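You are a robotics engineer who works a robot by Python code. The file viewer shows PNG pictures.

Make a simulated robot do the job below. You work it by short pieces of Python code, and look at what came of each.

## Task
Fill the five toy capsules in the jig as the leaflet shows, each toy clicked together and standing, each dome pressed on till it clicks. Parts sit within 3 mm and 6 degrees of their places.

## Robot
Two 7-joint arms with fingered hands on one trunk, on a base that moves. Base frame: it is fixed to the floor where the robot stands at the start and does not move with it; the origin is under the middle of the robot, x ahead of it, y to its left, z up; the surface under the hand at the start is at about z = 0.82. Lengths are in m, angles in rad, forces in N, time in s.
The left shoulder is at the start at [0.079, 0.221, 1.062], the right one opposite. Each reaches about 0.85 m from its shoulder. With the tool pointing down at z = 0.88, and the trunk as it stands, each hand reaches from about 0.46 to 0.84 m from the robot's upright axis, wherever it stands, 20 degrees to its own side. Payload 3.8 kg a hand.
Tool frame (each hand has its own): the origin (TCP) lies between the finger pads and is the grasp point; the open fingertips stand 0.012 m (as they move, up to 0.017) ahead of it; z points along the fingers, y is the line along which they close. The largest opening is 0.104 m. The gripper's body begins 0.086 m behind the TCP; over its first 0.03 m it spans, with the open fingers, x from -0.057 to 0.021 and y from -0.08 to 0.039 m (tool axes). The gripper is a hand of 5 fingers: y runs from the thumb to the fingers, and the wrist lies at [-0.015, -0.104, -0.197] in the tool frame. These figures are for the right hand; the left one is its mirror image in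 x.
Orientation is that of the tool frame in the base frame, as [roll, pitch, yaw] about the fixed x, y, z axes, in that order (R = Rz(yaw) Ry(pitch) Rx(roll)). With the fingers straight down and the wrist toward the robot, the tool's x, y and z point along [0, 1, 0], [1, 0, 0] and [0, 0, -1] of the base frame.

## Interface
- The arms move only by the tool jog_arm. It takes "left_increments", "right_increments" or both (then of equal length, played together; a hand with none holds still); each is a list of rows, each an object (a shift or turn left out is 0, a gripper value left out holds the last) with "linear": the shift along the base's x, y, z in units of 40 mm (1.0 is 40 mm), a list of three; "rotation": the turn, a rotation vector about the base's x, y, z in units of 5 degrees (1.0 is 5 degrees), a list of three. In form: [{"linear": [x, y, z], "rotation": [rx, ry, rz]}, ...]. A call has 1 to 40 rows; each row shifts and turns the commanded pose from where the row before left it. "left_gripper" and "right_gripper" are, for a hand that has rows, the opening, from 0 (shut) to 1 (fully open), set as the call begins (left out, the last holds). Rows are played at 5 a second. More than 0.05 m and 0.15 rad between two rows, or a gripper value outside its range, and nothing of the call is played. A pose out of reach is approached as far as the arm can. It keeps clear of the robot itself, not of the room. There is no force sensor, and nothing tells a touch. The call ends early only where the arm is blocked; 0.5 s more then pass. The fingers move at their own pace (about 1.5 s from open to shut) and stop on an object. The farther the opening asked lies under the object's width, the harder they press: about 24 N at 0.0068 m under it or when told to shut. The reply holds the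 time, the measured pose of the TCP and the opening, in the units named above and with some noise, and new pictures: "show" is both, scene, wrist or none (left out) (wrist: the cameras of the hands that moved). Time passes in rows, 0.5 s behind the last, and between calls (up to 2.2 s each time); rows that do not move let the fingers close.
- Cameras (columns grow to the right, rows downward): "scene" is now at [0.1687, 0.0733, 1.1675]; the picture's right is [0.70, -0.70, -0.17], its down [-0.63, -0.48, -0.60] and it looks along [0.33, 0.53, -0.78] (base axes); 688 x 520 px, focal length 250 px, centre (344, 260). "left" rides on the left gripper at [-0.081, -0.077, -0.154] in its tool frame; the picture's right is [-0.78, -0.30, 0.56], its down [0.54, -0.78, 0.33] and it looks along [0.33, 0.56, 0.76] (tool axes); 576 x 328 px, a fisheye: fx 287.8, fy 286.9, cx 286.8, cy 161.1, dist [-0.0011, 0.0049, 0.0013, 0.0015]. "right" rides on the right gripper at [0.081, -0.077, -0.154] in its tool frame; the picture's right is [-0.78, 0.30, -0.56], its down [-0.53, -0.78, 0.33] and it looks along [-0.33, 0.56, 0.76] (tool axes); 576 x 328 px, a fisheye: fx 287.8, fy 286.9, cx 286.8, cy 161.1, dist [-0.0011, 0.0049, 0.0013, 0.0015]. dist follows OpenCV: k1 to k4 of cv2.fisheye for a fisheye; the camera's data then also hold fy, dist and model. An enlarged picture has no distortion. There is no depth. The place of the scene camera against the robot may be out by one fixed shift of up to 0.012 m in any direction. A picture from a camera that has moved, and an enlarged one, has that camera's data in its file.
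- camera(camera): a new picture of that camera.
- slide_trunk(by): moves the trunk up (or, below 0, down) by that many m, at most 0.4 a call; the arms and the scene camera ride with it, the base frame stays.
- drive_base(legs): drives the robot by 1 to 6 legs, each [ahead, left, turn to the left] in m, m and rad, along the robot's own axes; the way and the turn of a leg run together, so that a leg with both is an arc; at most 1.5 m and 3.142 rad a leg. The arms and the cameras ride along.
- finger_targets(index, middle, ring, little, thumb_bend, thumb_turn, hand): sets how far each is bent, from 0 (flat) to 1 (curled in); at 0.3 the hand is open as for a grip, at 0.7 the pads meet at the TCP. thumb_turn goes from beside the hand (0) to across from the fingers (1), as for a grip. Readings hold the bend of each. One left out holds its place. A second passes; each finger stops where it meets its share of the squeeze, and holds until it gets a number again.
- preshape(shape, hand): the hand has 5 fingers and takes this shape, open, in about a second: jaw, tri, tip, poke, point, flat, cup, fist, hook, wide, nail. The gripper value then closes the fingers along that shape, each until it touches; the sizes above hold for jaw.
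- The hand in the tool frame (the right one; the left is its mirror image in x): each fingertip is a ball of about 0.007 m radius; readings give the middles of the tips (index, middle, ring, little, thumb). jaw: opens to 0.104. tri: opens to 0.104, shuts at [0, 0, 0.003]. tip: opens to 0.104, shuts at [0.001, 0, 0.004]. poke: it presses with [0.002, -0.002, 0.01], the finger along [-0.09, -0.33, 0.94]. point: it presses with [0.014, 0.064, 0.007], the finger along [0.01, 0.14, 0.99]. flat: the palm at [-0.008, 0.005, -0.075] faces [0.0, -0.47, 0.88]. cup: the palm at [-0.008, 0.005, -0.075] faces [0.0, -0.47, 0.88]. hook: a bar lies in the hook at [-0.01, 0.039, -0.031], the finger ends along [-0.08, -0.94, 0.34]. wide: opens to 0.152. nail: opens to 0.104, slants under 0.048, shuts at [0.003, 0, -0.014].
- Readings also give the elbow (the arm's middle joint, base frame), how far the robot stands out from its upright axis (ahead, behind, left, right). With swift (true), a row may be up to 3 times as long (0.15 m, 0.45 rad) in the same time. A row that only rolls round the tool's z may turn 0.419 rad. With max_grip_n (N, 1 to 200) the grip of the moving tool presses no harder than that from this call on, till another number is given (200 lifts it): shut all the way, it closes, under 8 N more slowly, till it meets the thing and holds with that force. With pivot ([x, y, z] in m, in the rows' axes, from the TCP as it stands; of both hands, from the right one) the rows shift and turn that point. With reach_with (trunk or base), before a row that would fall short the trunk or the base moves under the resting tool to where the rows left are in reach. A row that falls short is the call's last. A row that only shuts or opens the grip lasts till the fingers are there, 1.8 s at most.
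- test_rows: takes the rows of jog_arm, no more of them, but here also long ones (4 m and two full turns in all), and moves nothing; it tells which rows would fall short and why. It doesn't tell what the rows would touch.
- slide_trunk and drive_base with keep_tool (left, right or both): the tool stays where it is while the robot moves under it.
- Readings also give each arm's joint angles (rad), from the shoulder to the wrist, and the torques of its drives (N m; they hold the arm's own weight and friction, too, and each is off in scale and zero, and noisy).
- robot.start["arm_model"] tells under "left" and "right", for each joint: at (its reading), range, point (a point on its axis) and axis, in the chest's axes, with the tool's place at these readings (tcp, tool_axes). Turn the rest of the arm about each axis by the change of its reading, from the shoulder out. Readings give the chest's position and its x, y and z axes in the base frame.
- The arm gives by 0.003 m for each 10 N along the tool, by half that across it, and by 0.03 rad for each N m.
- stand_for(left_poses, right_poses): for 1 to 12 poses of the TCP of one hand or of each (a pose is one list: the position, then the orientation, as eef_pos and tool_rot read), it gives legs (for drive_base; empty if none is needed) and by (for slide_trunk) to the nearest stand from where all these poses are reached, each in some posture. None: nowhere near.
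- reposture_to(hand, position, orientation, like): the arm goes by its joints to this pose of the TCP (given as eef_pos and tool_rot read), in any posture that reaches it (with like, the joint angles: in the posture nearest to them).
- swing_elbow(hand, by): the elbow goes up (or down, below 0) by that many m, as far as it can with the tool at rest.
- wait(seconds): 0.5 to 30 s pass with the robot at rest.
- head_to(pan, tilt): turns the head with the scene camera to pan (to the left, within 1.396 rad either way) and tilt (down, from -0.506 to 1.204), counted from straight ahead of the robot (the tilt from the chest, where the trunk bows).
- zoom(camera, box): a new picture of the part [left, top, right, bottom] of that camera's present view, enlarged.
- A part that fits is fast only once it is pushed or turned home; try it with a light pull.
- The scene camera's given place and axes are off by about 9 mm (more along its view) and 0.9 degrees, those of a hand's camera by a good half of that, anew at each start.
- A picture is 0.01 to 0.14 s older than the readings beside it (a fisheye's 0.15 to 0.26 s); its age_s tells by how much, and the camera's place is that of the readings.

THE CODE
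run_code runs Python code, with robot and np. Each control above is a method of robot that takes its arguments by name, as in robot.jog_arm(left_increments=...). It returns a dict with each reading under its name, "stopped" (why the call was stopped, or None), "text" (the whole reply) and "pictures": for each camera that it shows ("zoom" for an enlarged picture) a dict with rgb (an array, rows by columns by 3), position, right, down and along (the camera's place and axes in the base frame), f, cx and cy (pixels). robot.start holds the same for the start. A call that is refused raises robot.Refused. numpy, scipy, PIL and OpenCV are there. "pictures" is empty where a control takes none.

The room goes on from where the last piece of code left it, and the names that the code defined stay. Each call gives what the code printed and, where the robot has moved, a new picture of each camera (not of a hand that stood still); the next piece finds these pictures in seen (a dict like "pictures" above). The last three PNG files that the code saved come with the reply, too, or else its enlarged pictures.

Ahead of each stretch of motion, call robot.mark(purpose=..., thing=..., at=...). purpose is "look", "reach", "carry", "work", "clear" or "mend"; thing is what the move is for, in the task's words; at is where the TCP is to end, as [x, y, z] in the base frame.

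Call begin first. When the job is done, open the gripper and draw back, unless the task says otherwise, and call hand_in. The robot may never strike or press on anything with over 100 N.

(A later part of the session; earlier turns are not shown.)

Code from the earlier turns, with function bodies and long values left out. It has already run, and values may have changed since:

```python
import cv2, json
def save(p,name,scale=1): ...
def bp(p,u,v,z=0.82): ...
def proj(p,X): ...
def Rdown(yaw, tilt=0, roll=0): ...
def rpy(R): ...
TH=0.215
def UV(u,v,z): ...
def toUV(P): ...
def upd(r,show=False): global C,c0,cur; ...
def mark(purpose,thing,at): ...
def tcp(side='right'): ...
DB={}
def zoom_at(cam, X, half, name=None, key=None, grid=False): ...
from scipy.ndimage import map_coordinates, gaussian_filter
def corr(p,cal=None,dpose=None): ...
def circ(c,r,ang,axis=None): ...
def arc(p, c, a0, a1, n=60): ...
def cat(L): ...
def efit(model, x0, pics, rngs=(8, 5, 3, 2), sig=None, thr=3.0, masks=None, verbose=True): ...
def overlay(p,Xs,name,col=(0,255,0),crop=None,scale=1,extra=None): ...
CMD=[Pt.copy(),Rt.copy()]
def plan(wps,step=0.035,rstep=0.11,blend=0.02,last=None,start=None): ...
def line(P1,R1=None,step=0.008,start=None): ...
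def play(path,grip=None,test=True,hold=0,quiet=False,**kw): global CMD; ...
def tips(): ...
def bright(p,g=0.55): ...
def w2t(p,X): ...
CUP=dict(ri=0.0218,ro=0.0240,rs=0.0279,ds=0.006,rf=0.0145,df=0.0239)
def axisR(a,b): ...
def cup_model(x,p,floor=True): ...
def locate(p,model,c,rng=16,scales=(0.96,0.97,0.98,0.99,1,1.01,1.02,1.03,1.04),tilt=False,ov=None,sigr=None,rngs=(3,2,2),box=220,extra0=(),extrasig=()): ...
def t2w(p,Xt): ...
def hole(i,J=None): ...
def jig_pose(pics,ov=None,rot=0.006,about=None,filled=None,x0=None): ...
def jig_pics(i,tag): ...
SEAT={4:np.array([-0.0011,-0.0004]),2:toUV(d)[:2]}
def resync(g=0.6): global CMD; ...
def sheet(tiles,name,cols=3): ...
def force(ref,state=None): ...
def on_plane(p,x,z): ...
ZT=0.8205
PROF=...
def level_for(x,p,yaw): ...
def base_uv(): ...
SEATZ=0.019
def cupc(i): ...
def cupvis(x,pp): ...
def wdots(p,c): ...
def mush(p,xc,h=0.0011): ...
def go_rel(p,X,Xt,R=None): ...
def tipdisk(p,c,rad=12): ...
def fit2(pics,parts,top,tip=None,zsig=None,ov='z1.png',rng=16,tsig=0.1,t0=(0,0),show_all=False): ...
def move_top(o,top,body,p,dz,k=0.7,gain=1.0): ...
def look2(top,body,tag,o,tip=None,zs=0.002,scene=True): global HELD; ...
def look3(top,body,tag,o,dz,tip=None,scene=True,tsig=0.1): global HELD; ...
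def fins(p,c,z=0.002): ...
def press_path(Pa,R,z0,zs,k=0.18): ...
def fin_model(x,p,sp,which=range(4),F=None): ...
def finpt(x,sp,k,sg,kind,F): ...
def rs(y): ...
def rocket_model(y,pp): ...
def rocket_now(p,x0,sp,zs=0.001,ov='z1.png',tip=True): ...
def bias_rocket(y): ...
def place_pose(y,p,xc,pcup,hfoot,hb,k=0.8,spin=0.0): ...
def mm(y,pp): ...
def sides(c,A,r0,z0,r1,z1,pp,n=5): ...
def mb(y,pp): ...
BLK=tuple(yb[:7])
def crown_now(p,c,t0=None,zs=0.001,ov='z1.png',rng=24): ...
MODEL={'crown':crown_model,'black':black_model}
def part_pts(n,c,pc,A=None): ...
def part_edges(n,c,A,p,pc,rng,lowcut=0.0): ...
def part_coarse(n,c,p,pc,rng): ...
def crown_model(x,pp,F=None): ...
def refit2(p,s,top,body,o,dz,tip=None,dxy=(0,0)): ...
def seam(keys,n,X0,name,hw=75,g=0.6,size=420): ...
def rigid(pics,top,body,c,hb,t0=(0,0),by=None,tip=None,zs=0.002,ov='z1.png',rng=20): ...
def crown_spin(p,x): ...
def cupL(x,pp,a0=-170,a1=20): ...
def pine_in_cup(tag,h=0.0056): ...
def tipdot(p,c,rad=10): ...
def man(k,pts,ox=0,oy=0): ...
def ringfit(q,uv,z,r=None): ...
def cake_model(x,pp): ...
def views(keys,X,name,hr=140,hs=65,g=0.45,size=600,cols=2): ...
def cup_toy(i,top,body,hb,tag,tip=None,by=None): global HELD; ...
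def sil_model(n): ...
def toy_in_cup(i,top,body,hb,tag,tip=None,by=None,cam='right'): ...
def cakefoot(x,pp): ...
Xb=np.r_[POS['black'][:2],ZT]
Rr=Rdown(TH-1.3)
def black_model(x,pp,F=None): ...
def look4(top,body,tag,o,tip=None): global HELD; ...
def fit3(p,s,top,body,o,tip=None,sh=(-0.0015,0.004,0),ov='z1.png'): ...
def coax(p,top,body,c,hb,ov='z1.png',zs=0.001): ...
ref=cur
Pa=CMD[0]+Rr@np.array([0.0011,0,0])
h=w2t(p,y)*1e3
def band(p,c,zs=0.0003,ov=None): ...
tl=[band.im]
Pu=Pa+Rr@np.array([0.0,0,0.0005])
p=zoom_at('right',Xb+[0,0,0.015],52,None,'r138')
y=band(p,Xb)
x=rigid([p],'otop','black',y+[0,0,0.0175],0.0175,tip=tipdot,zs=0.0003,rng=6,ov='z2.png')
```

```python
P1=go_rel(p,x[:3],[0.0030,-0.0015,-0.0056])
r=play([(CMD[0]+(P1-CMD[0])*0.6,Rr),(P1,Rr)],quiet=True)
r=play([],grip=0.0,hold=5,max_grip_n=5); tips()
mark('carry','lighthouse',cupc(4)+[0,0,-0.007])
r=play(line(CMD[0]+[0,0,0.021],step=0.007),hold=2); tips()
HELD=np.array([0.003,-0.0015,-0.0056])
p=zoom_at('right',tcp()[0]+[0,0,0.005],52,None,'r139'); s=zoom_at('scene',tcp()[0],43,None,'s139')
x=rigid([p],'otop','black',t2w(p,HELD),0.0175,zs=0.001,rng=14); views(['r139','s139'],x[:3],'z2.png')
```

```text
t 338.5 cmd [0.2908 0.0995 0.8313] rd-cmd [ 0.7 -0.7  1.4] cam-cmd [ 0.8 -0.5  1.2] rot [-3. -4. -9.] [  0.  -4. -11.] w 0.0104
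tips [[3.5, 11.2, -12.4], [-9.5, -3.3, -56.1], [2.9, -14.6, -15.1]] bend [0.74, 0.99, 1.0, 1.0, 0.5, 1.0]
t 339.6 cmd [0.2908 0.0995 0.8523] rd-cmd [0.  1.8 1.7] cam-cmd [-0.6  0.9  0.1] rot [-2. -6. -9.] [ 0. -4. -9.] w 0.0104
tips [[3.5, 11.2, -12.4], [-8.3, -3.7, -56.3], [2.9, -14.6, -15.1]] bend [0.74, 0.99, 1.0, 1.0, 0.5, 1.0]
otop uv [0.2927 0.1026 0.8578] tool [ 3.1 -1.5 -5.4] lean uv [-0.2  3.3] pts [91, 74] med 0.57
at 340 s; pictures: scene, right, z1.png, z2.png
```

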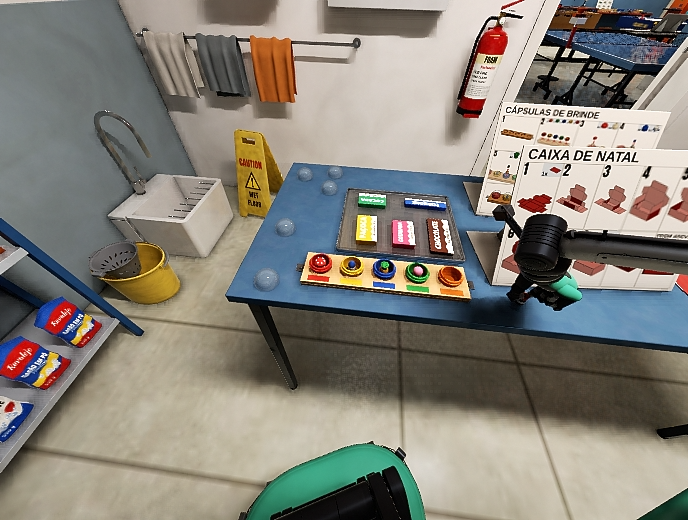

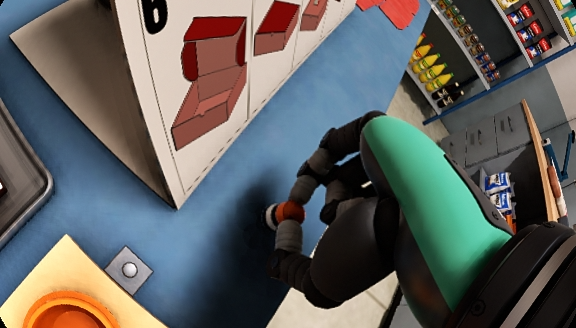

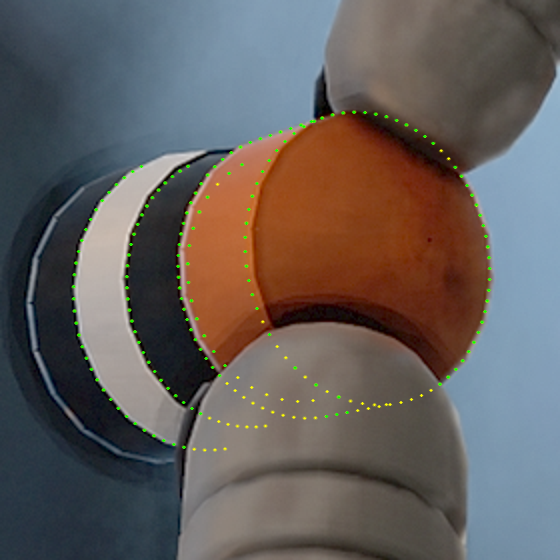

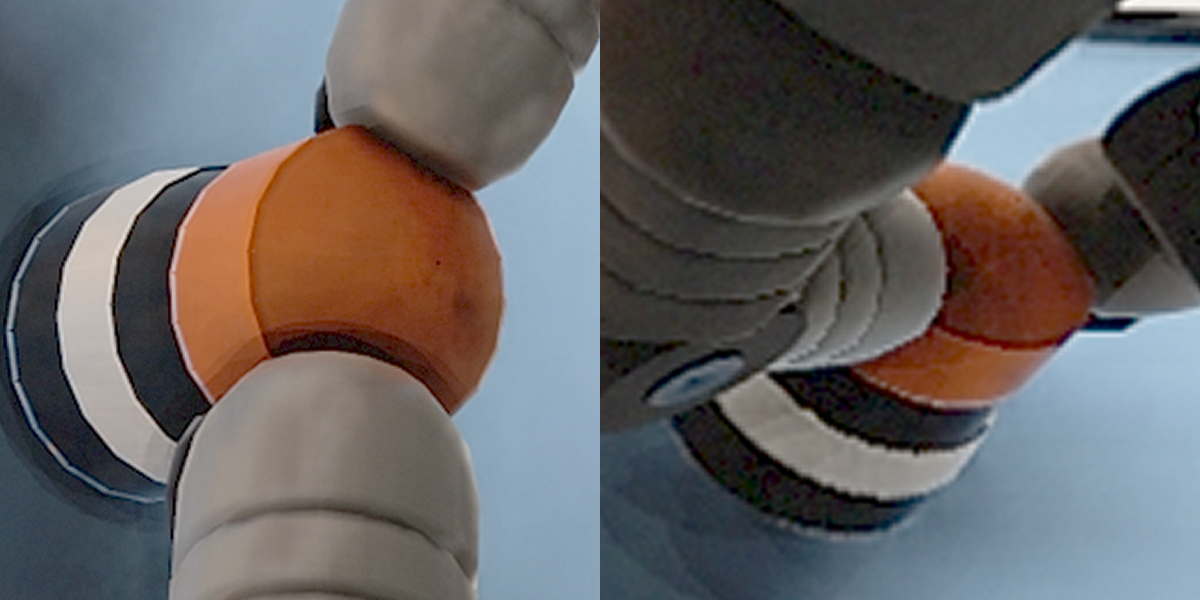

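```python
x=rigid([p],'otop','black',t2w(p,HELD),0.0175,tip=tipdot,zs=0.001,rng=14,t0=x[3:5],ov=None); HELD=w2t(p,x[:3])
R1=level_for(x,p,-0.7); print(rpy(R1))
ft=w2t(p,x[:3]-axisR(*x[3:5])[:,2]*0.0175)
P1=cupc(4)+[0,0,0.008]-R1@ft
r=play(plan([(UV(0.293,0.125,0.878),CMD[1]),(UV(0.325,0.215,0.882),R1),(P1,R1)],step=0.028),hold=2); tips(); resync(0.6)
def cup_toy(i,top,body,hb,tag,tip=None,by=None):
    global HELD
    pc_=zoom_at('right',cupc(i),62,None,'r'+tag+'c'); xc=locate(pc_,lambda x,pp:cup_model(x,pp,False),cupc(i),rng=26,ov='z2.png',box=250)
    p=zoom_at('right',tcp()[0]+[0,0,0.005],52,None,'r'+tag)
    x=rigid([p],top,body,t2w(p,HELD),hb,tip=tip,by=by,zs=0.0004,rng=6)
    print('open finger clearance over rim mm',[float(round((t2w(pc_,T)[2]-0.0074-xc[2])*1e3,1)) for T in ([0.002,0.017,-0.0140],[0.002,-0.020,-0.0151])])
    return x,p,xc,pc_
x,p,xc,pc_=cup_toy(4,'otop','black',0.0175,'140',tipdot)
```

```text
otop uv [0.2928 0.1027 0.8579] tool [ 3.2 -1.6 -5.5] lean uv [-1.6  1.5] pts [94, 70] med 0.41
[-3.1102  0.0159  1.086 ]
t 342.3 cmd [0.3383 0.2361 0.8755] rd-cmd [-1.  -1.2  3.7] cam-cmd [-1.4 -2.   2.2] rot [  3.  -9. -11.] [ 1. -7. -8.] w 0.0104
tips [[3.5, 11.2, -12.4], [-8.3, -3.7, -56.3], [2.9, -14.6, -15.1]] bend [0.74, 0.99, 1.0, 1.0, 0.5, 1.0]
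score 0.81 in 140/180 uv [0.3404 0.2393 0.8559] tool [ 6.5 -0.1 21.7]
otop uv [0.3379 0.2376 0.8831] tool [ 3.2 -1.5 -5.4] lean uv [-0.5  0.3] pts [96, 74] med 0.39
open finger clearance over rim mm [27.9, 29.9]
at 342 s; pictures: scene, right, z2.png, z1.png
```

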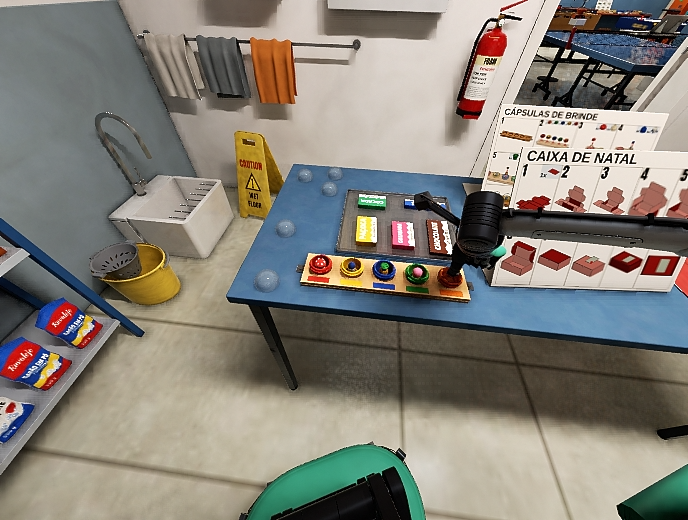

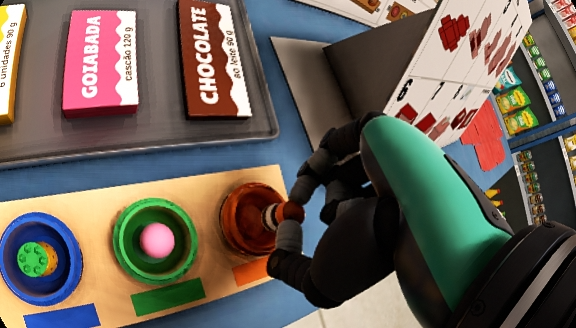

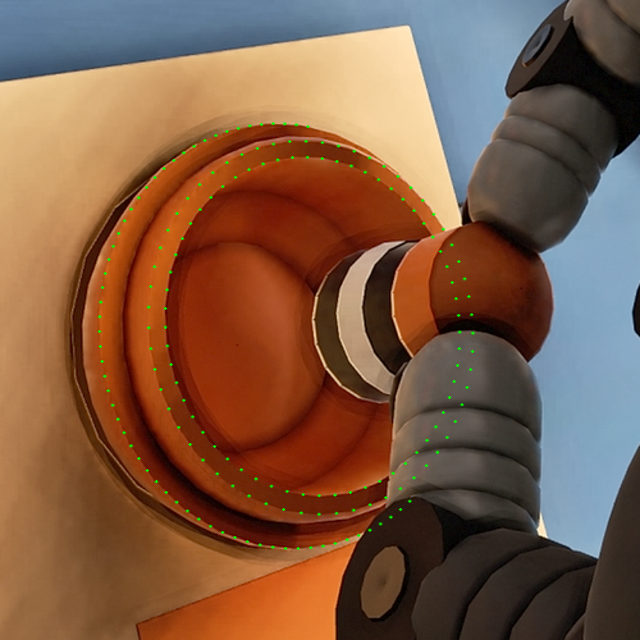

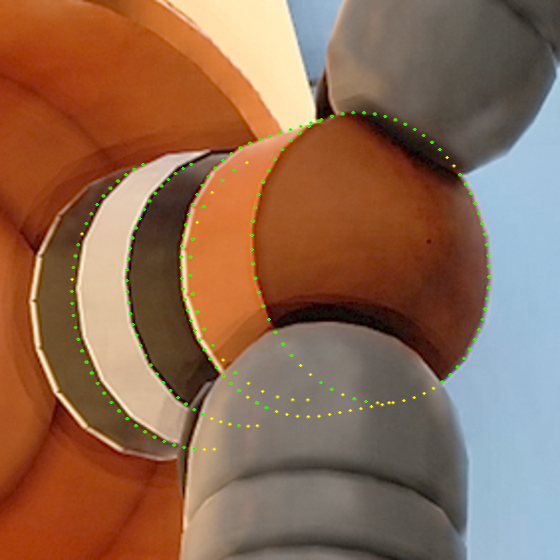

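```python
P1,R1=place_pose(x,p,xc,pc_,0.0058,0.0175,k=0.0)
ref=cur
r=play(plan([(np.r_[P1[:2],P1[2]+0.016],R1),(P1,R1)],step=0.011),hold=2); force(ref)
x,p,xc,pc_=cup_toy(4,'otop','black',0.0175,'141',tipdot)
P1,R1=place_pose(x,p,xc,pc_,0.0048,0.0175,k=0.0)
```

```text
foot - floor now [-2.1 -1.9 33.3]
t 343.9 cmd [0.3397 0.237  0.8498] rd-cmd [0.1 1.8 0.9] cam-cmd [ 0.8 -0.  -0.4] rot [  1.  -8. -11.] [ 0. -9. -8.] w 0.0103
dtau [-0.46 -0.5  -0.09  0.04 -0.05 -0.04 -0.02] force on hand N [0.1 0.1 0. ]
score 0.83 in 142/180 uv [0.3406 0.2397 0.8553] tool [ 2.1 -1.8 -5.9]
otop uv [0.3413 0.2401 0.8542] tool [ 2.8 -1.5 -4.8] lean uv [-2.   1.1] pts [93, 75] med 0.46
open finger clearance over rim mm [0.3, 2.3]
foot - floor now [1.3 0.1 5. ]
at 344 s; pictures: scene, right, z2.png, z1.png
```

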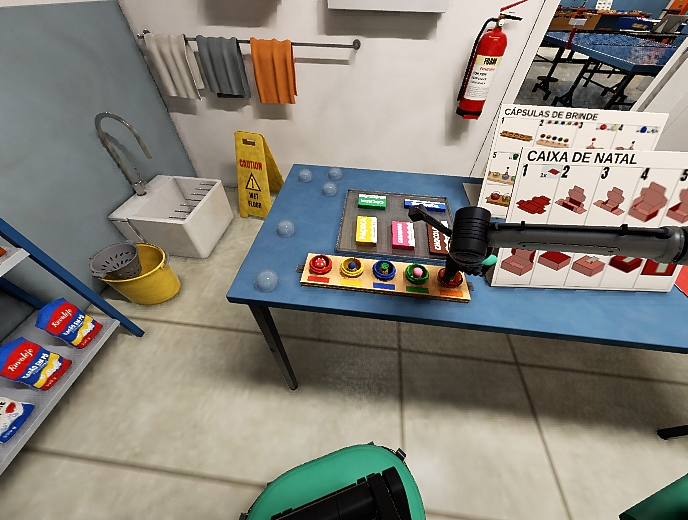

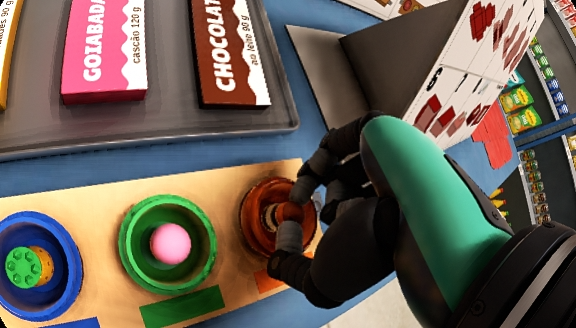

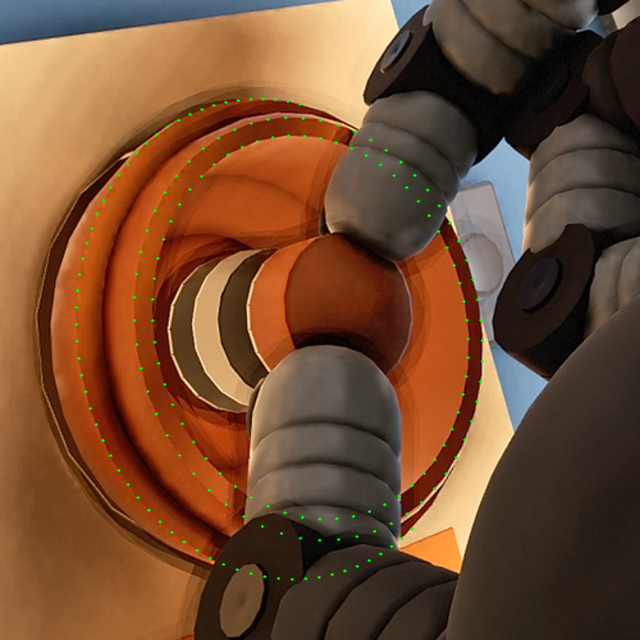

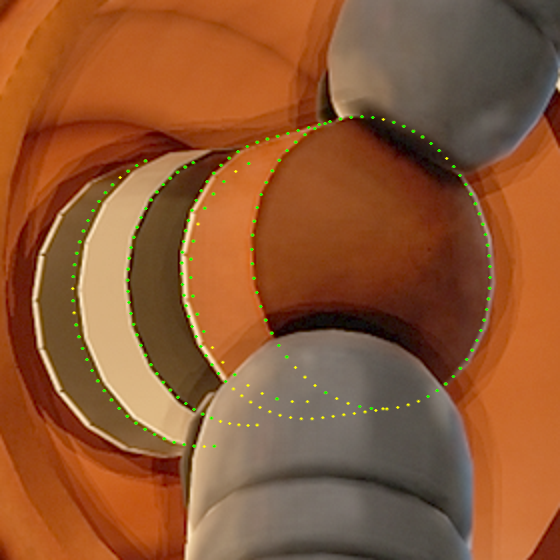

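```python
r=play([(CMD[0]+UV(-0.0008,-0.0002,0),CMD[1])],hold=1)
mark('clear','lighthouse',CMD[0]+[0,0,0.035])
r=play([],grip=0.0205,hold=2,max_grip_n=200); force(ref); tips()
p,xc,T_=toy_in_cup(4,'otop','black',0.0175,'142',tipdot)
y=band(p,xc[:3]-[0,0,CUP['df']]); print('band - cup',(toUV(y-xc[:3])*1e3).round(2))
```

```text
t 344.4 cmd [0.3389 0.2368 0.8498] rd-cmd [0.9 2.1 0.9] cam-cmd [ 1.7  0.3 -0.3] rot [  1.  -8. -10.] [ 0. -9. -8.] w 0.0103
t 346.1 cmd [0.3389 0.2368 0.8498] rd-cmd [1. 2. 1.] cam-cmd [ 1.7  0.3 -0.3] rot [  1.  -8. -10.] [ 0. -9. -8.] w 0.0213
dtau [-0.26 -0.1  -0.53  0.14 -0.08 -0.07  0.03] force on hand N [-0.2  0.2  0.2]
tips [[2.2, 18.4, -14.2], [-9.1, -4.1, -47.6], [3.6, -18.3, -15.3]] bend [0.72, 0.93, 0.96, 0.97, 0.5, 1.0]
score 0.81 in 142/180 uv [0.3424 0.2381 0.8554] tool [ 1.9  0.6 -5.9] tilt deg [-0.1 -0.2]
otop uv [0.345  0.2381 0.8493] tool [3.7 2.8 0.1] lean uv [-0.2 -0.3] pts [120, 91] med 0.71
otop - cup axis [2.62 0.02] in tool [3.7 2.8 0.1]
body in tool [ 3.9  3.2 17.6] seam height mm 17.52
band - cup [  2.65   0.09 -23.59]
at 346 s; pictures: scene, right, z2.png, z1.png
```

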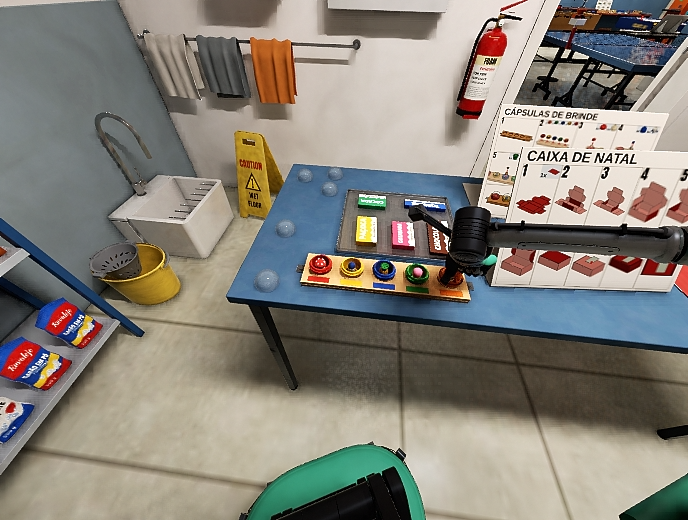

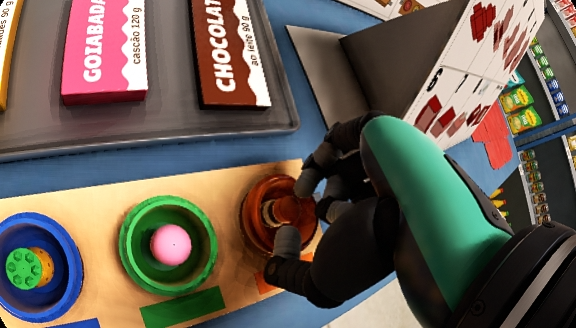

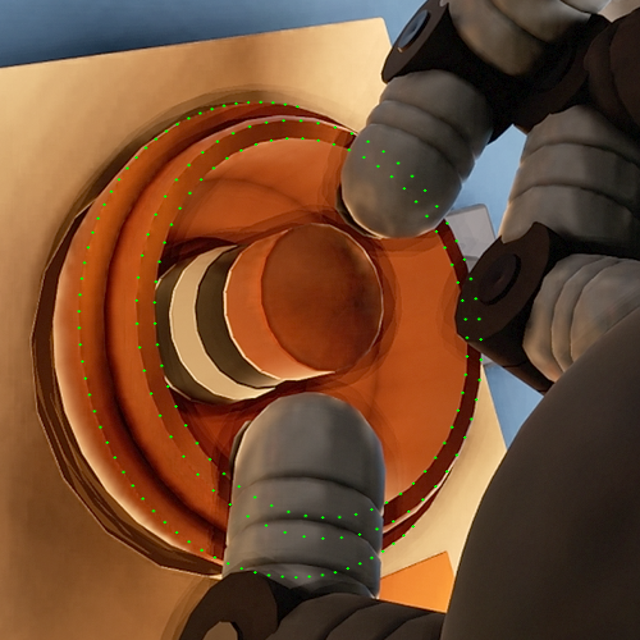

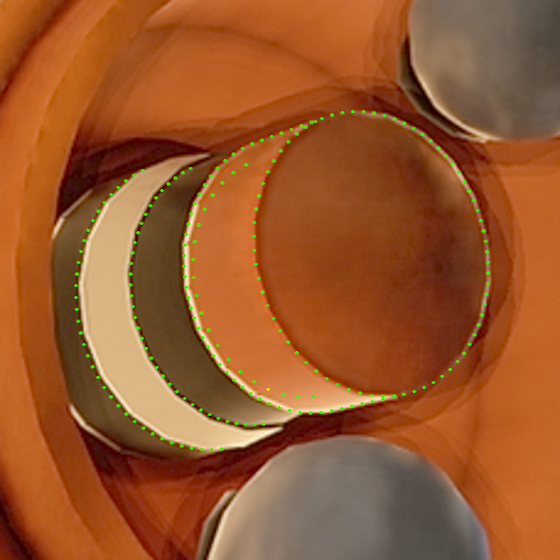

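```python
R1=Rdown(TH+0.0)
Tc=CMD[0]+CMD[1]@w2t(p,T_); rimz=(CMD[0]+CMD[1]@w2t(p,xc[:3]))[2]
P1=np.r_[Tc[:2],rimz-0.0050]-R1@np.array([0.0018,0.0020,0])
mark('mend','lighthouse',P1)
r=play([(CMD[0]+[0,0,0.002],CMD[1])]+plan([(P1+[0,0,0.001],R1)],rstep=0.13,start=(CMD[0]+[0,0,0.002],CMD[1]))+[(P1,R1)],hold=2); tips()
p,xc,T_=toy_in_cup(4,'otop','black',0.0175,'143',tipdot)
```

```text
t 348.5 cmd [0.3413 0.2361 0.8507] rd-cmd [0.9 2.4 0.8] cam-cmd [ 1.5 -0.   0.1] rot [  6.  -3. -12.] [  5.  -3. -14.] w 0.0213
tips [[2.2, 18.4, -14.2], [-8.8, -3.7, -46.7], [3.6, -18.3, -15.3]] bend [0.72, 0.93, 0.95, 0.96, 0.5, 1.0]
score 0.80 in 138/180 uv [0.3431 0.2369 0.8556] tool [ 0.9  0.3 -4.9] tilt deg [ 0.2 -0.1]
otop uv [0.3454 0.2369 0.8496] tool [0.8 2.6 1.2] lean uv [ 0.2 -0.5] pts [120, 89] med 0.61
otop - cup axis [ 2.26 -0.08] in tool [0.8 2.6 1.2]
at 349 s; pictures: scene, right, z2.png, z1.png
```

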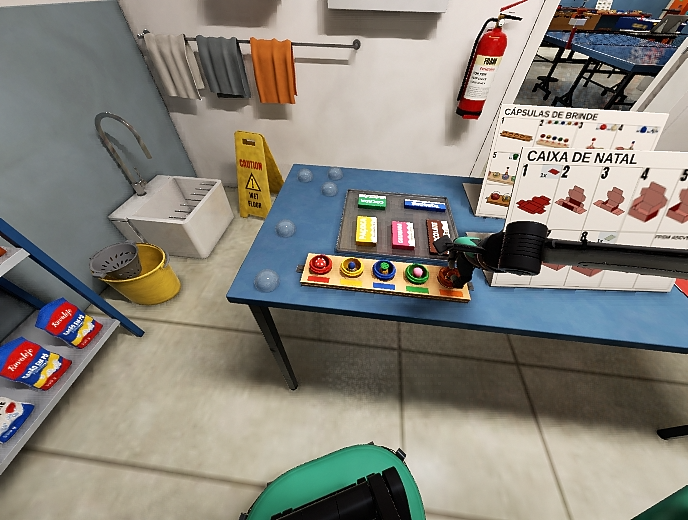

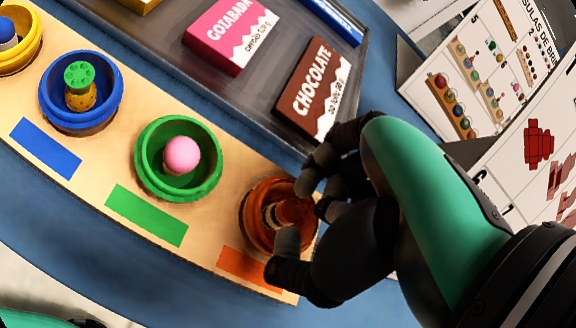

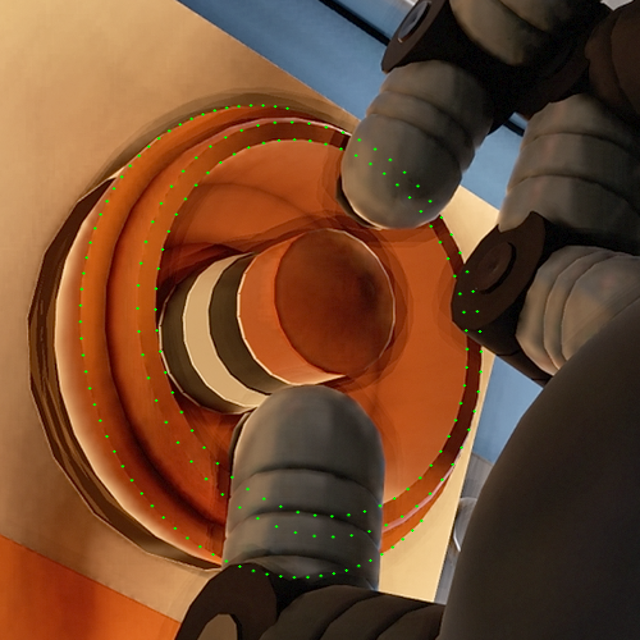

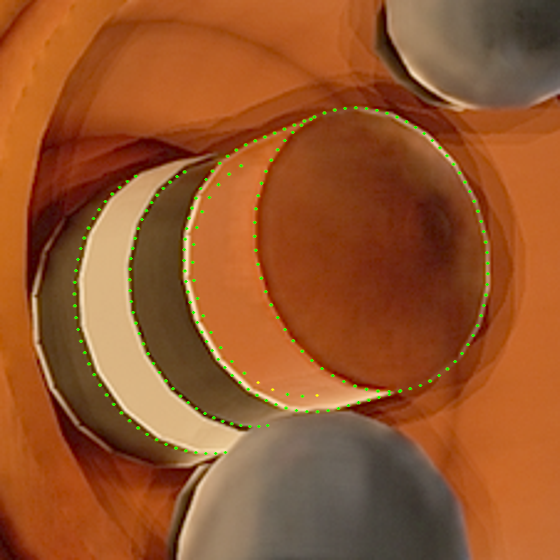

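```python
Pa=CMD[0].copy(); Ra=CMD[1]
r=play([(Pa+Ra@np.array(d)*1e-3,Ra) for d in ([-0.3,-1.3,0.3],[-0.6,-2.5,0.6],[-0.6,-3.4,0.6],[-0.6,-4.2,0.6])],hold=2)
p,xc,T_=toy_in_cup(4,'otop','black',0.0175,'144',tipdot)
```

```text
t 349.8 cmd [0.3371 0.2355 0.8501] rd-cmd [ 1.   2.2 -1. ] cam-cmd [2.1 0.4 0. ] rot [  6.  -3. -14.] [  5.  -2. -12.] w 0.0214
score 0.75 in 137/180 uv [0.3432 0.238  0.8557] tool [ 2.2  4.  -5.6] tilt deg [ 0.  -0.1]
otop uv [0.3438 0.2378 0.8497] tool [2.1 4.5 0.4] lean uv [ 0.3 -0.4] pts [120, 89] med 0.62
otop - cup axis [ 0.53 -0.15] in tool [2.1 4.5 0.5]
at 350 s; pictures: scene, right, z2.png, z1.png
```

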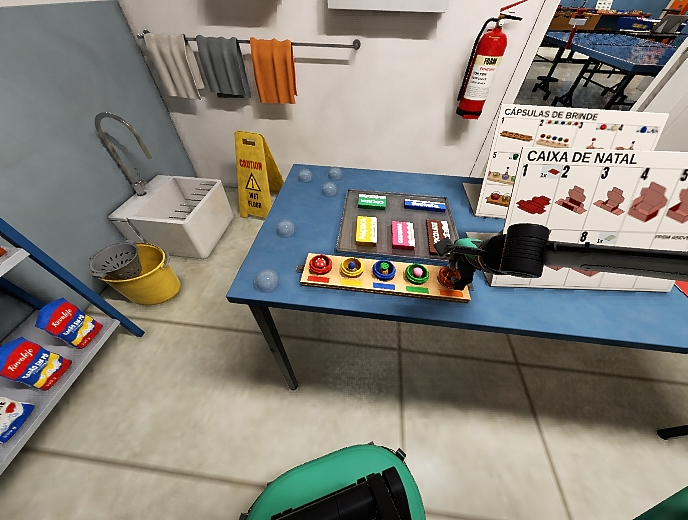

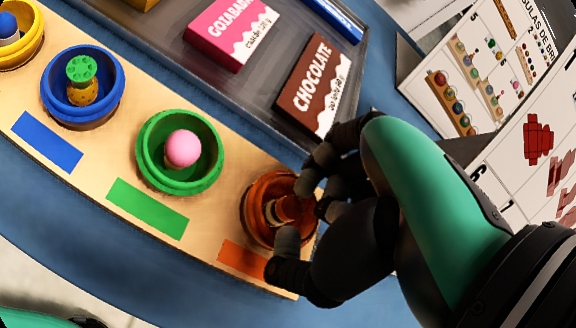

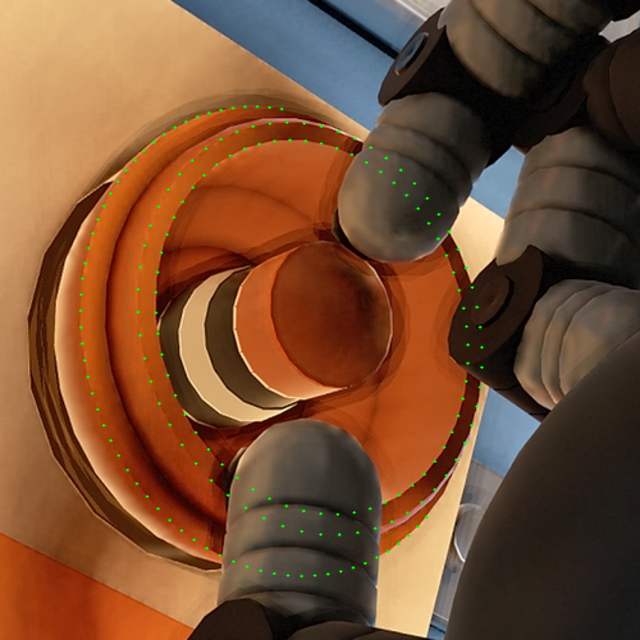

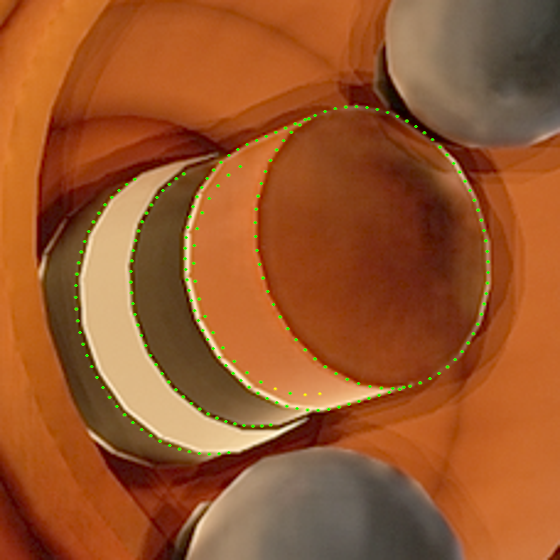

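```python
def cups_in_holes(tag,idx,ov='z1.png'):
    out={}; i=idx[-1]; ps=jig_pics(i,tag)
    for j in idx:
        f=jig_pose(ps,about=hole(j),ov=ov if j==i else None)
        q=zoom_at('right',cupc(j),62,None,'r%s_c%d'%(tag,j)); xq=locate(q,lambda x,pp:cup_model(x,pp,False),f(hole(j))+[0,0,SEATZ],rng=30,tilt=True,rngs=(5,4,3,2,2))
        d=on_plane(q,xq,f(hole(j))[2]+SEATZ)-f(hole(j)); print('  cup',j,'- hole: free',(toUV(xq[:3]-f(hole(j)))*1e3).round(1),'at seat height',(toUV(d)*1e3).round(1)); out[j]=toUV(d)[:2]
    return out
cups_in_holes('144',[2,3,4])
```

```text
jig n 123 med 0.21 shift [0.8 0.2 0.7] rot [-1.   6.8  2.6]
score 0.97 in 175/180 uv [0.3428 0.3918 0.8558] tool [156.    1.7  -5.1] tilt deg [ 0.2 -0.2]
  cup 2 - hole: free [ 1.5  1.6 18.6] at seat height [ 1.3  1.4 19. ]
jig n 123 med 0.21 shift [1.  0.2 0.7] rot [-1.   6.8  2.6]
score 0.99 in 170/180 uv [0.3414 0.3153 0.8557] tool [79.5  1.2 -5.3] tilt deg [ 0.1 -0.3]
  cup 3 - hole: free [-0.1  0.2 18.5] at seat height [-0.4  0.2 19. ]
jig n 123 med 0.21 shift [1.2 0.2 0.6] rot [-1.   6.8  2.6]
score 0.75 in 136/180 uv [0.3432 0.238  0.8557] tool [ 2.2  4.  -5.6] tilt deg [ 0.1 -0.1]
  cup 4 - hole: free [ 1.6 -2.1 18.6] at seat height [ 1.4 -1.9 19. ]
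at 350 s; pictures: z1.png
```

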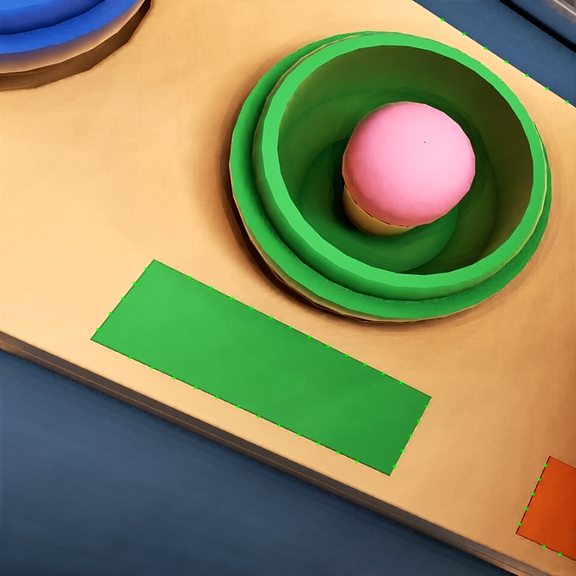

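```python
SEAT[2]=np.array([0.0014,0.0015]); SEAT[3]=np.array([-0.0003,0.0002]); SEAT[4]=np.array([0.0015,-0.002])
DOM=[UV(0.29,0.66,ZT),UV(0.465,0.665,ZT),UV(0.69,0.59,ZT),UV(0.765,0.675,ZT),UV(0.80,0.575,ZT)]
tl=[]
for k,i in (('r128_dome',1),('r5_dome',None),('r13_dome',None),('r18_dome4',None),('r26_dome1',None),('s75',2)):
    q=DB[k]; im=q['rgb']
    if k=='s75': im=im[260:420,515:675]
    im=im.astype(float); lo,hi=np.percentile(im,1),np.percentile(im,99); im=np.clip((im-lo)/(hi-lo),0,1)*255
    tl.append(cv2.resize(im.astype(np.uint8),(520,520),interpolation=cv2.INTER_CUBIC)); print(k,toUV(corr(q)['position']),[np.round(proj(corr(q),d+[0,0,0.01])[0]).tolist() for d in DOM])
sheet(tl,'z1.png',3)
```

```text
r128_dome [0.3961 0.6472 0.9977] [[-770.0, 2211.0], [332.0, 325.0], [917.0, -119.0], [757.0, -411.0], [998.0, -249.0]]
r5_dome [0.2607 0.6906 0.9971] [[332.0, 254.0], [830.0, -334.0], [1195.0, -458.0], [1119.0, -680.0], [1265.0, -527.0]]
r13_dome [0.4893 0.6775 1.0238] [[-4126.0, 4795.0], [336.0, 341.0], [1061.0, -93.0], [1009.0, -336.0], [1168.0, -206.0]]
r18_dome4 [0.7052 0.4904 1.0259] [[3280.0, -962.0], [8230.0, -2312.0], [-383.0, 688.0], [-393.0, 31.0], [351.0, 336.0]]
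r26_dome1 [0.4371 0.6238 1.0509] [[-1880.0, 2034.0], [340.0, 275.0], [1174.0, -56.0], [1108.0, -339.0], [1320.0, -169.0]]
s75 [0.1166 0.633  1.2936] [[159.0, 1086.0], [292.0, 645.0], [575.0, 324.0], [426.0, 189.0], [636.0, 195.0]]
at 350 s; pictures: z1.png
```

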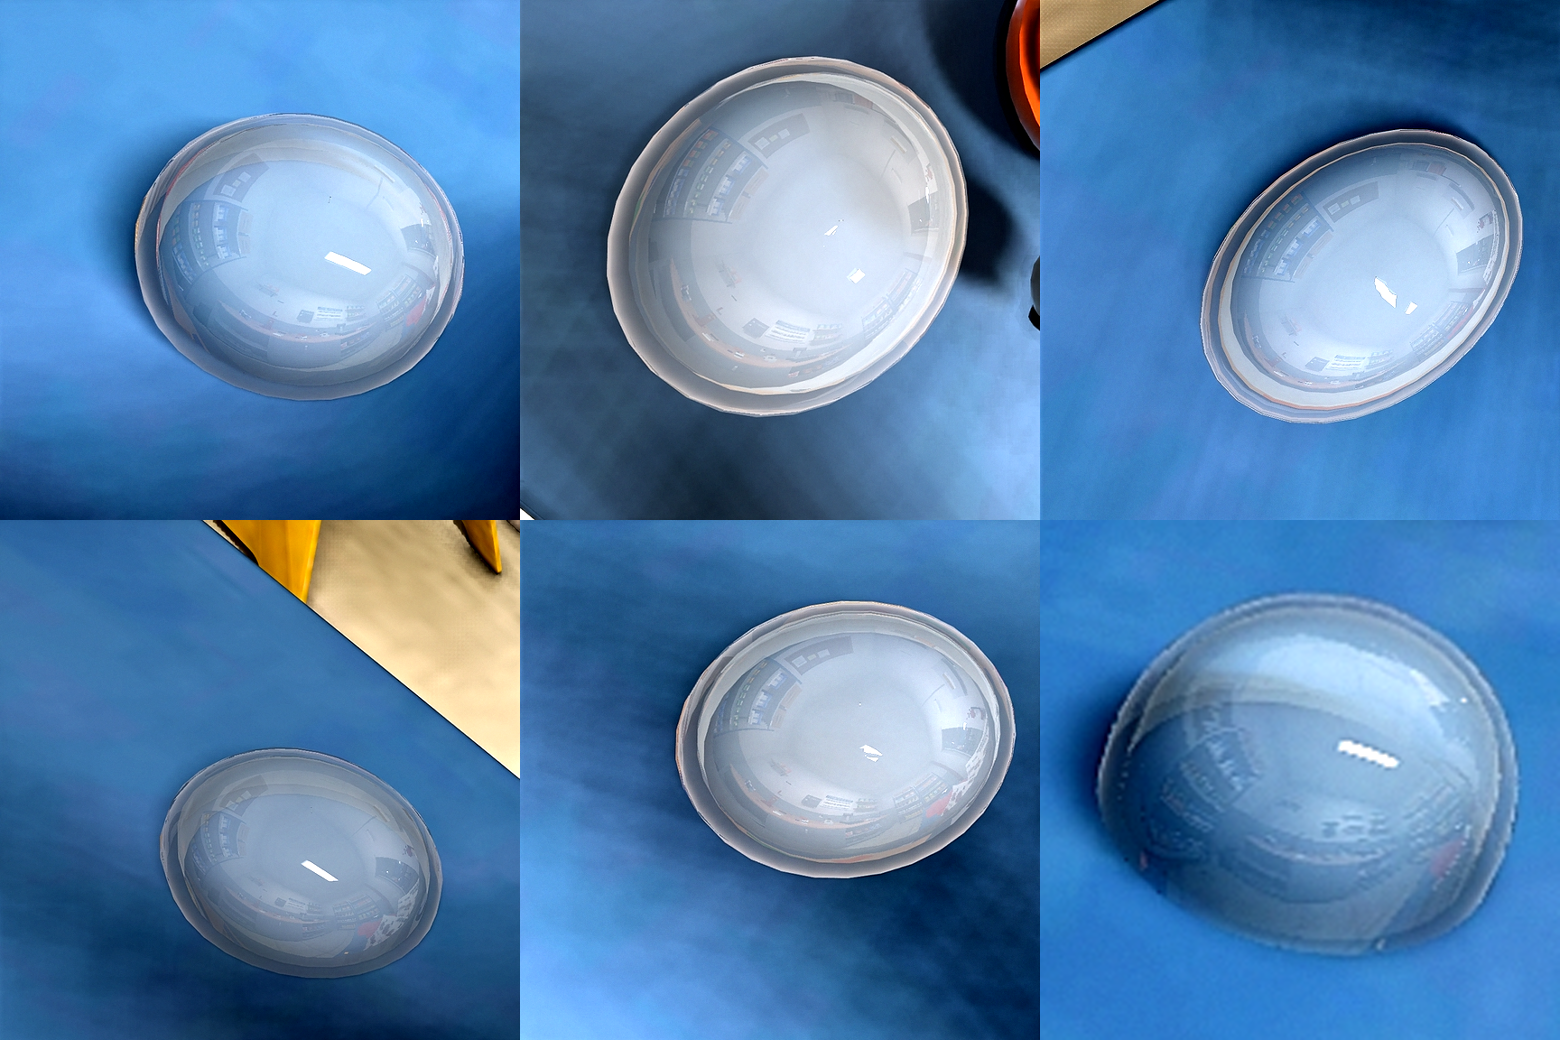

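```python
import inspect
P0,R0=CMD[0].copy(),CMD[1].copy()
steps=[[0,1.2,-1.5],[0,2,-7],[0,2,-17],[0,2,-30],[0,2,-42]]
path=[(P0+R0@np.array(s)*1e-3,R0) for s in steps]
mark('clear','lighthouse',path[-1][0])
play(path,hold=2)
tips()
```

```text
t 351.3 cmd [0.3391 0.2355 0.8921] rd-cmd [1.6 0.9 0.1] cam-cmd [ 2.3 -0.2 -0.8] rot [  6.  -3. -14.] [  6.  -2. -14.] w 0.0214
tips [[2.2, 18.4, -14.2], [-8.8, -3.7, -46.7], [3.6, -18.3, -15.3]] bend [0.72, 0.93, 0.95, 0.96, 0.5, 1.0]
at 351 s; pictures: scene, right
```

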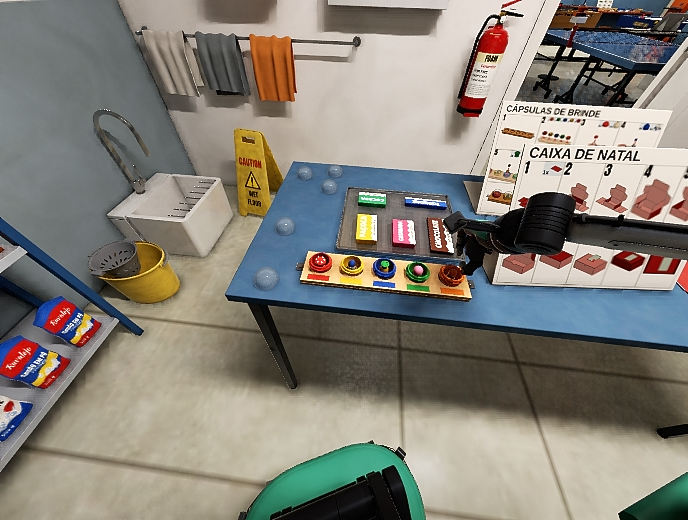

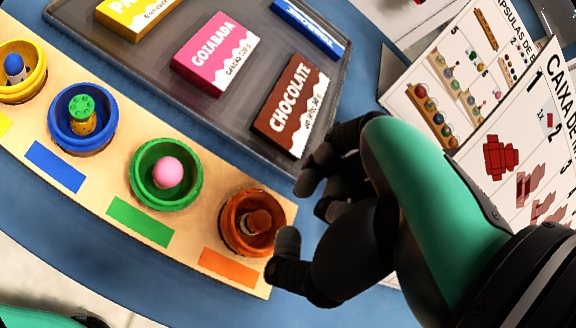

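```python
try:
    p,xc,T_=toy_in_cup(4,'otop','black',0.0175,'145',tipdot)
except Exception as e:
    print('err',e)
print(CUP); print({k:v for k,v in PROF.items()}.keys())
print(DOM)
ims=[]
for i in range(2):
    q=zoom_at('scene',UV(DOM[i][0],DOM[i][1],0.832) if len(DOM[i])==2 else DOM[i],22,None,'s145_d%d'%i); ims.append(q)
save(ims[0],'a.png'); save(ims[1],'b.png')
```

```text
score 0.90 in 149/180 uv [0.3431 0.2373 0.857 ] tool [ 1.9  1.5 34.3] tilt deg [ 0.3 -0.2]
otop uv [0.3437 0.2371 0.8509] tool [ 1.6  2.1 40.4] lean uv [ 0.  -0.3] pts [120, 92] med 0.52
otop - cup axis [ 0.62 -0.31] in tool [ 1.6  2.1 40.4]
{'ri': 0.021516055, 'ro': 0.0236874, 'rs': 0.027536602500000004, 'ds': 0.00592185, 'rf': 0.014311137500000001, 'df': 0.0235887025}
dict_keys(['cap', 'stem', 'nose', 'rocket', 'otop', 'pink', 'cake', 'pine', 'crown', 'black'])
[array([0.1425, 0.7067, 0.8205]), array([0.3124, 0.7489, 0.8205]), array([0.5482, 0.7236, 0.8205]), array([0.6034, 0.8227, 0.8205]), array([0.6589, 0.7324, 0.8205])]
at 351 s; pictures: z1.png, a.png, b.png
```

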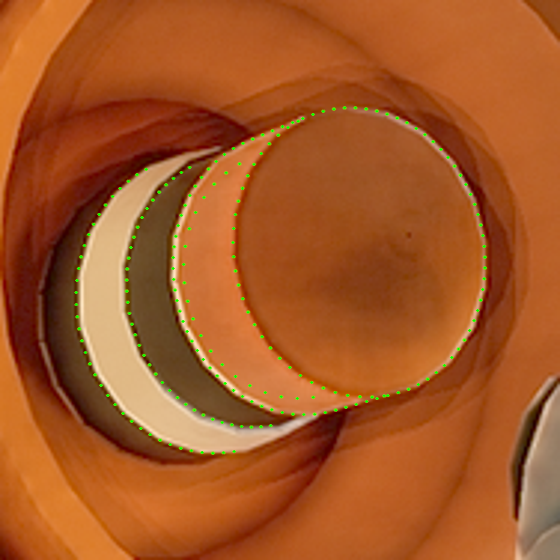

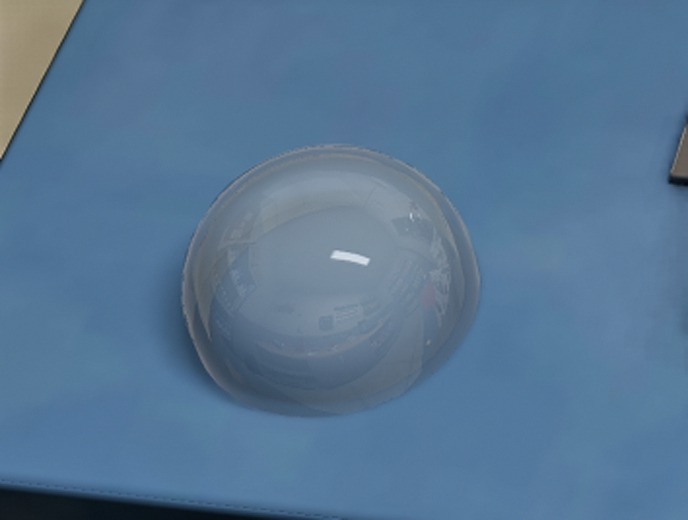

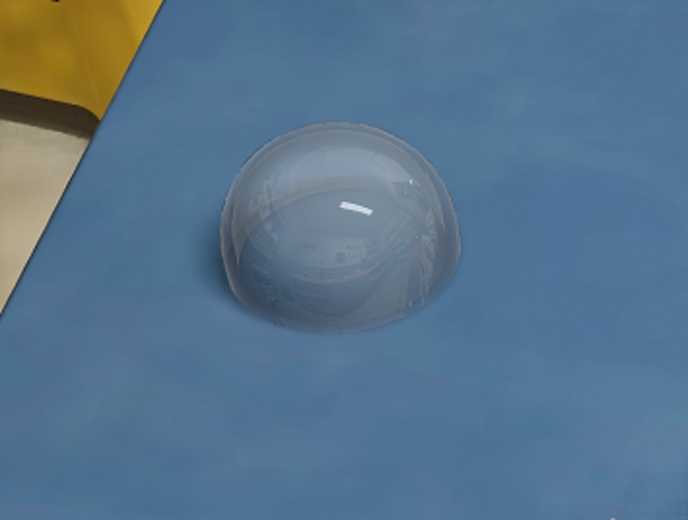

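```python
print([k for k in DB if 'dom' in k])
save(bright(DB['r128_dome'],0.7),'a.png'); save(bright(DB['r13_dome'],0.7),'b.png'); save(bright(DB['r18_dome4'],0.7),'c.png')
```

```text
['r5_dome', 'r13_dome', 'r18_dome4', 'r26_dome1', 'r128_dome']
at 351 s; pictures: a.png, b.png, c.png
```

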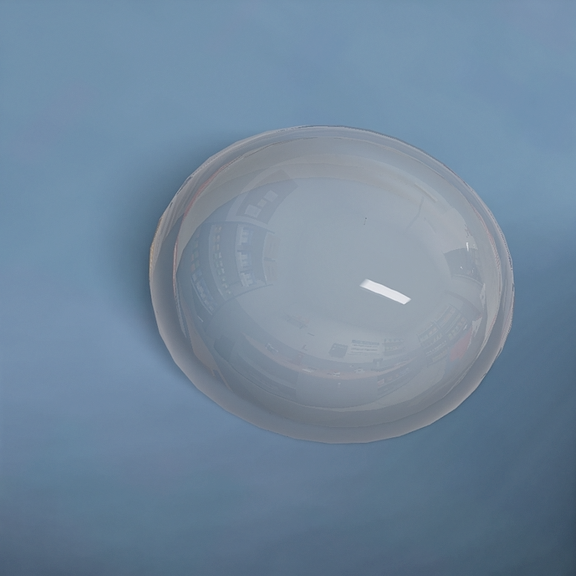

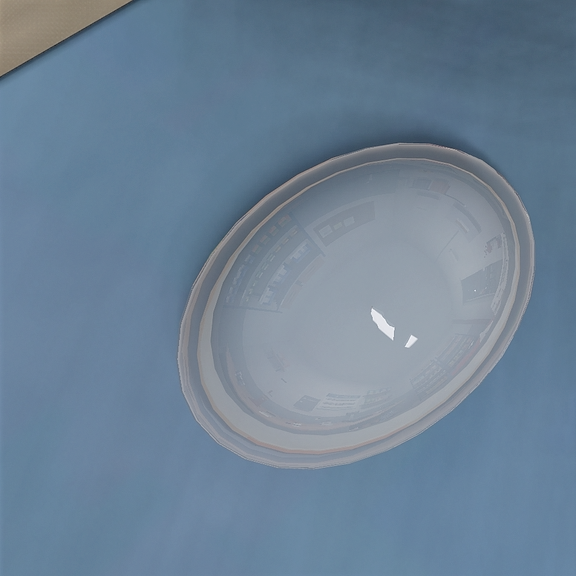

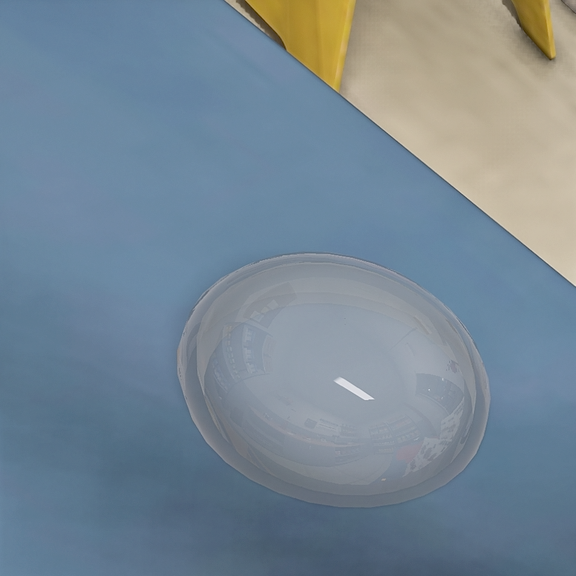

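```python
def dprof(R,hs,H,ex=2.0,n=14):
    a=np.linspace(0,np.pi/2,n)[1:]
    return [(R,0),(R,hs)]+[(max(R*np.cos(t)**(2/ex),0.01) if t<np.pi/2-1e-6 else 0.01,hs+(H-hs)*np.sin(t)**(2/ex)) for t in a]
PROF['dome']=dprof(27.5,6,28)
MODEL['dome']=sil_model('dome')
keys=[('r128_dome',1),('r13_dome',1),('r26_dome1',1),('r5_dome',0),('r18_dome4',4),('s145_d0',0),('s145_d1',1)]
tl=[];XS={}
for k,i in keys:
    p=DB[k]; pc=corr(p)
    d=pc['position']-DOM[i]; print(k,'dist %.3f'%np.linalg.norm(d),'elev %.0f'%np.degrees(np.arcsin(d[2]/np.linalg.norm(d))),'f',p['f'])
    try:
        x=locate(p,MODEL['dome'],DOM[i],rng=60,ov=None); XS[k]=x
        u,v=proj(pc,x[:3]+[0,0,0.01])[0]; b=230
        tl.append(overlay(bright(p,0.7),MODEL['dome'](x,pc)[0],None,crop=(u-b,v-b,u+b,v+b),scale=1))
    except Exception as e: print(k,e)
tl=[t[:458,:458] for t in tl]
sheet(tl,'a.png',3)
```

```text
r128_dome dist 0.191 elev 68 f 914.5
score 0.73 in 60/90 uv [0.4736 0.6664 0.8249] tool [109.2   0.5  18.2]
r13_dome dist 0.205 elev 82 f 719.1
score 0.78 in 57/90 uv [0.4741 0.6658 0.8117] tool [ 74.9 -90.8  57.1]
r26_dome1 dist 0.236 elev 78 f 1002.7
score 0.88 in 43/90 uv [0.4746 0.6671 0.8155] tool [114.4 -26.1  80.2]
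r5_dome dist 0.182 elev 77 f 1015.5
score 0.99 in 66/90 uv [0.2893 0.6622 0.8217] tool [ 45.4 -54.2  20.3]
r18_dome4 dist 0.242 elev 58 f 813.3
score 0.77 in 80/90 uv [0.7917 0.5687 0.8222] tool [150.4  20.2  49. ]
s145_d0 dist 0.612 elev 50 f 2916.4
score 0.68 in 48/90 uv [0.2814 0.6567 0.8339]
s145_d1 dist 0.723 elev 41 f 2916.4
score 0.65 in 54/90 uv [0.4684 0.6668 0.8288]
at 351 s; pictures: a.png
```

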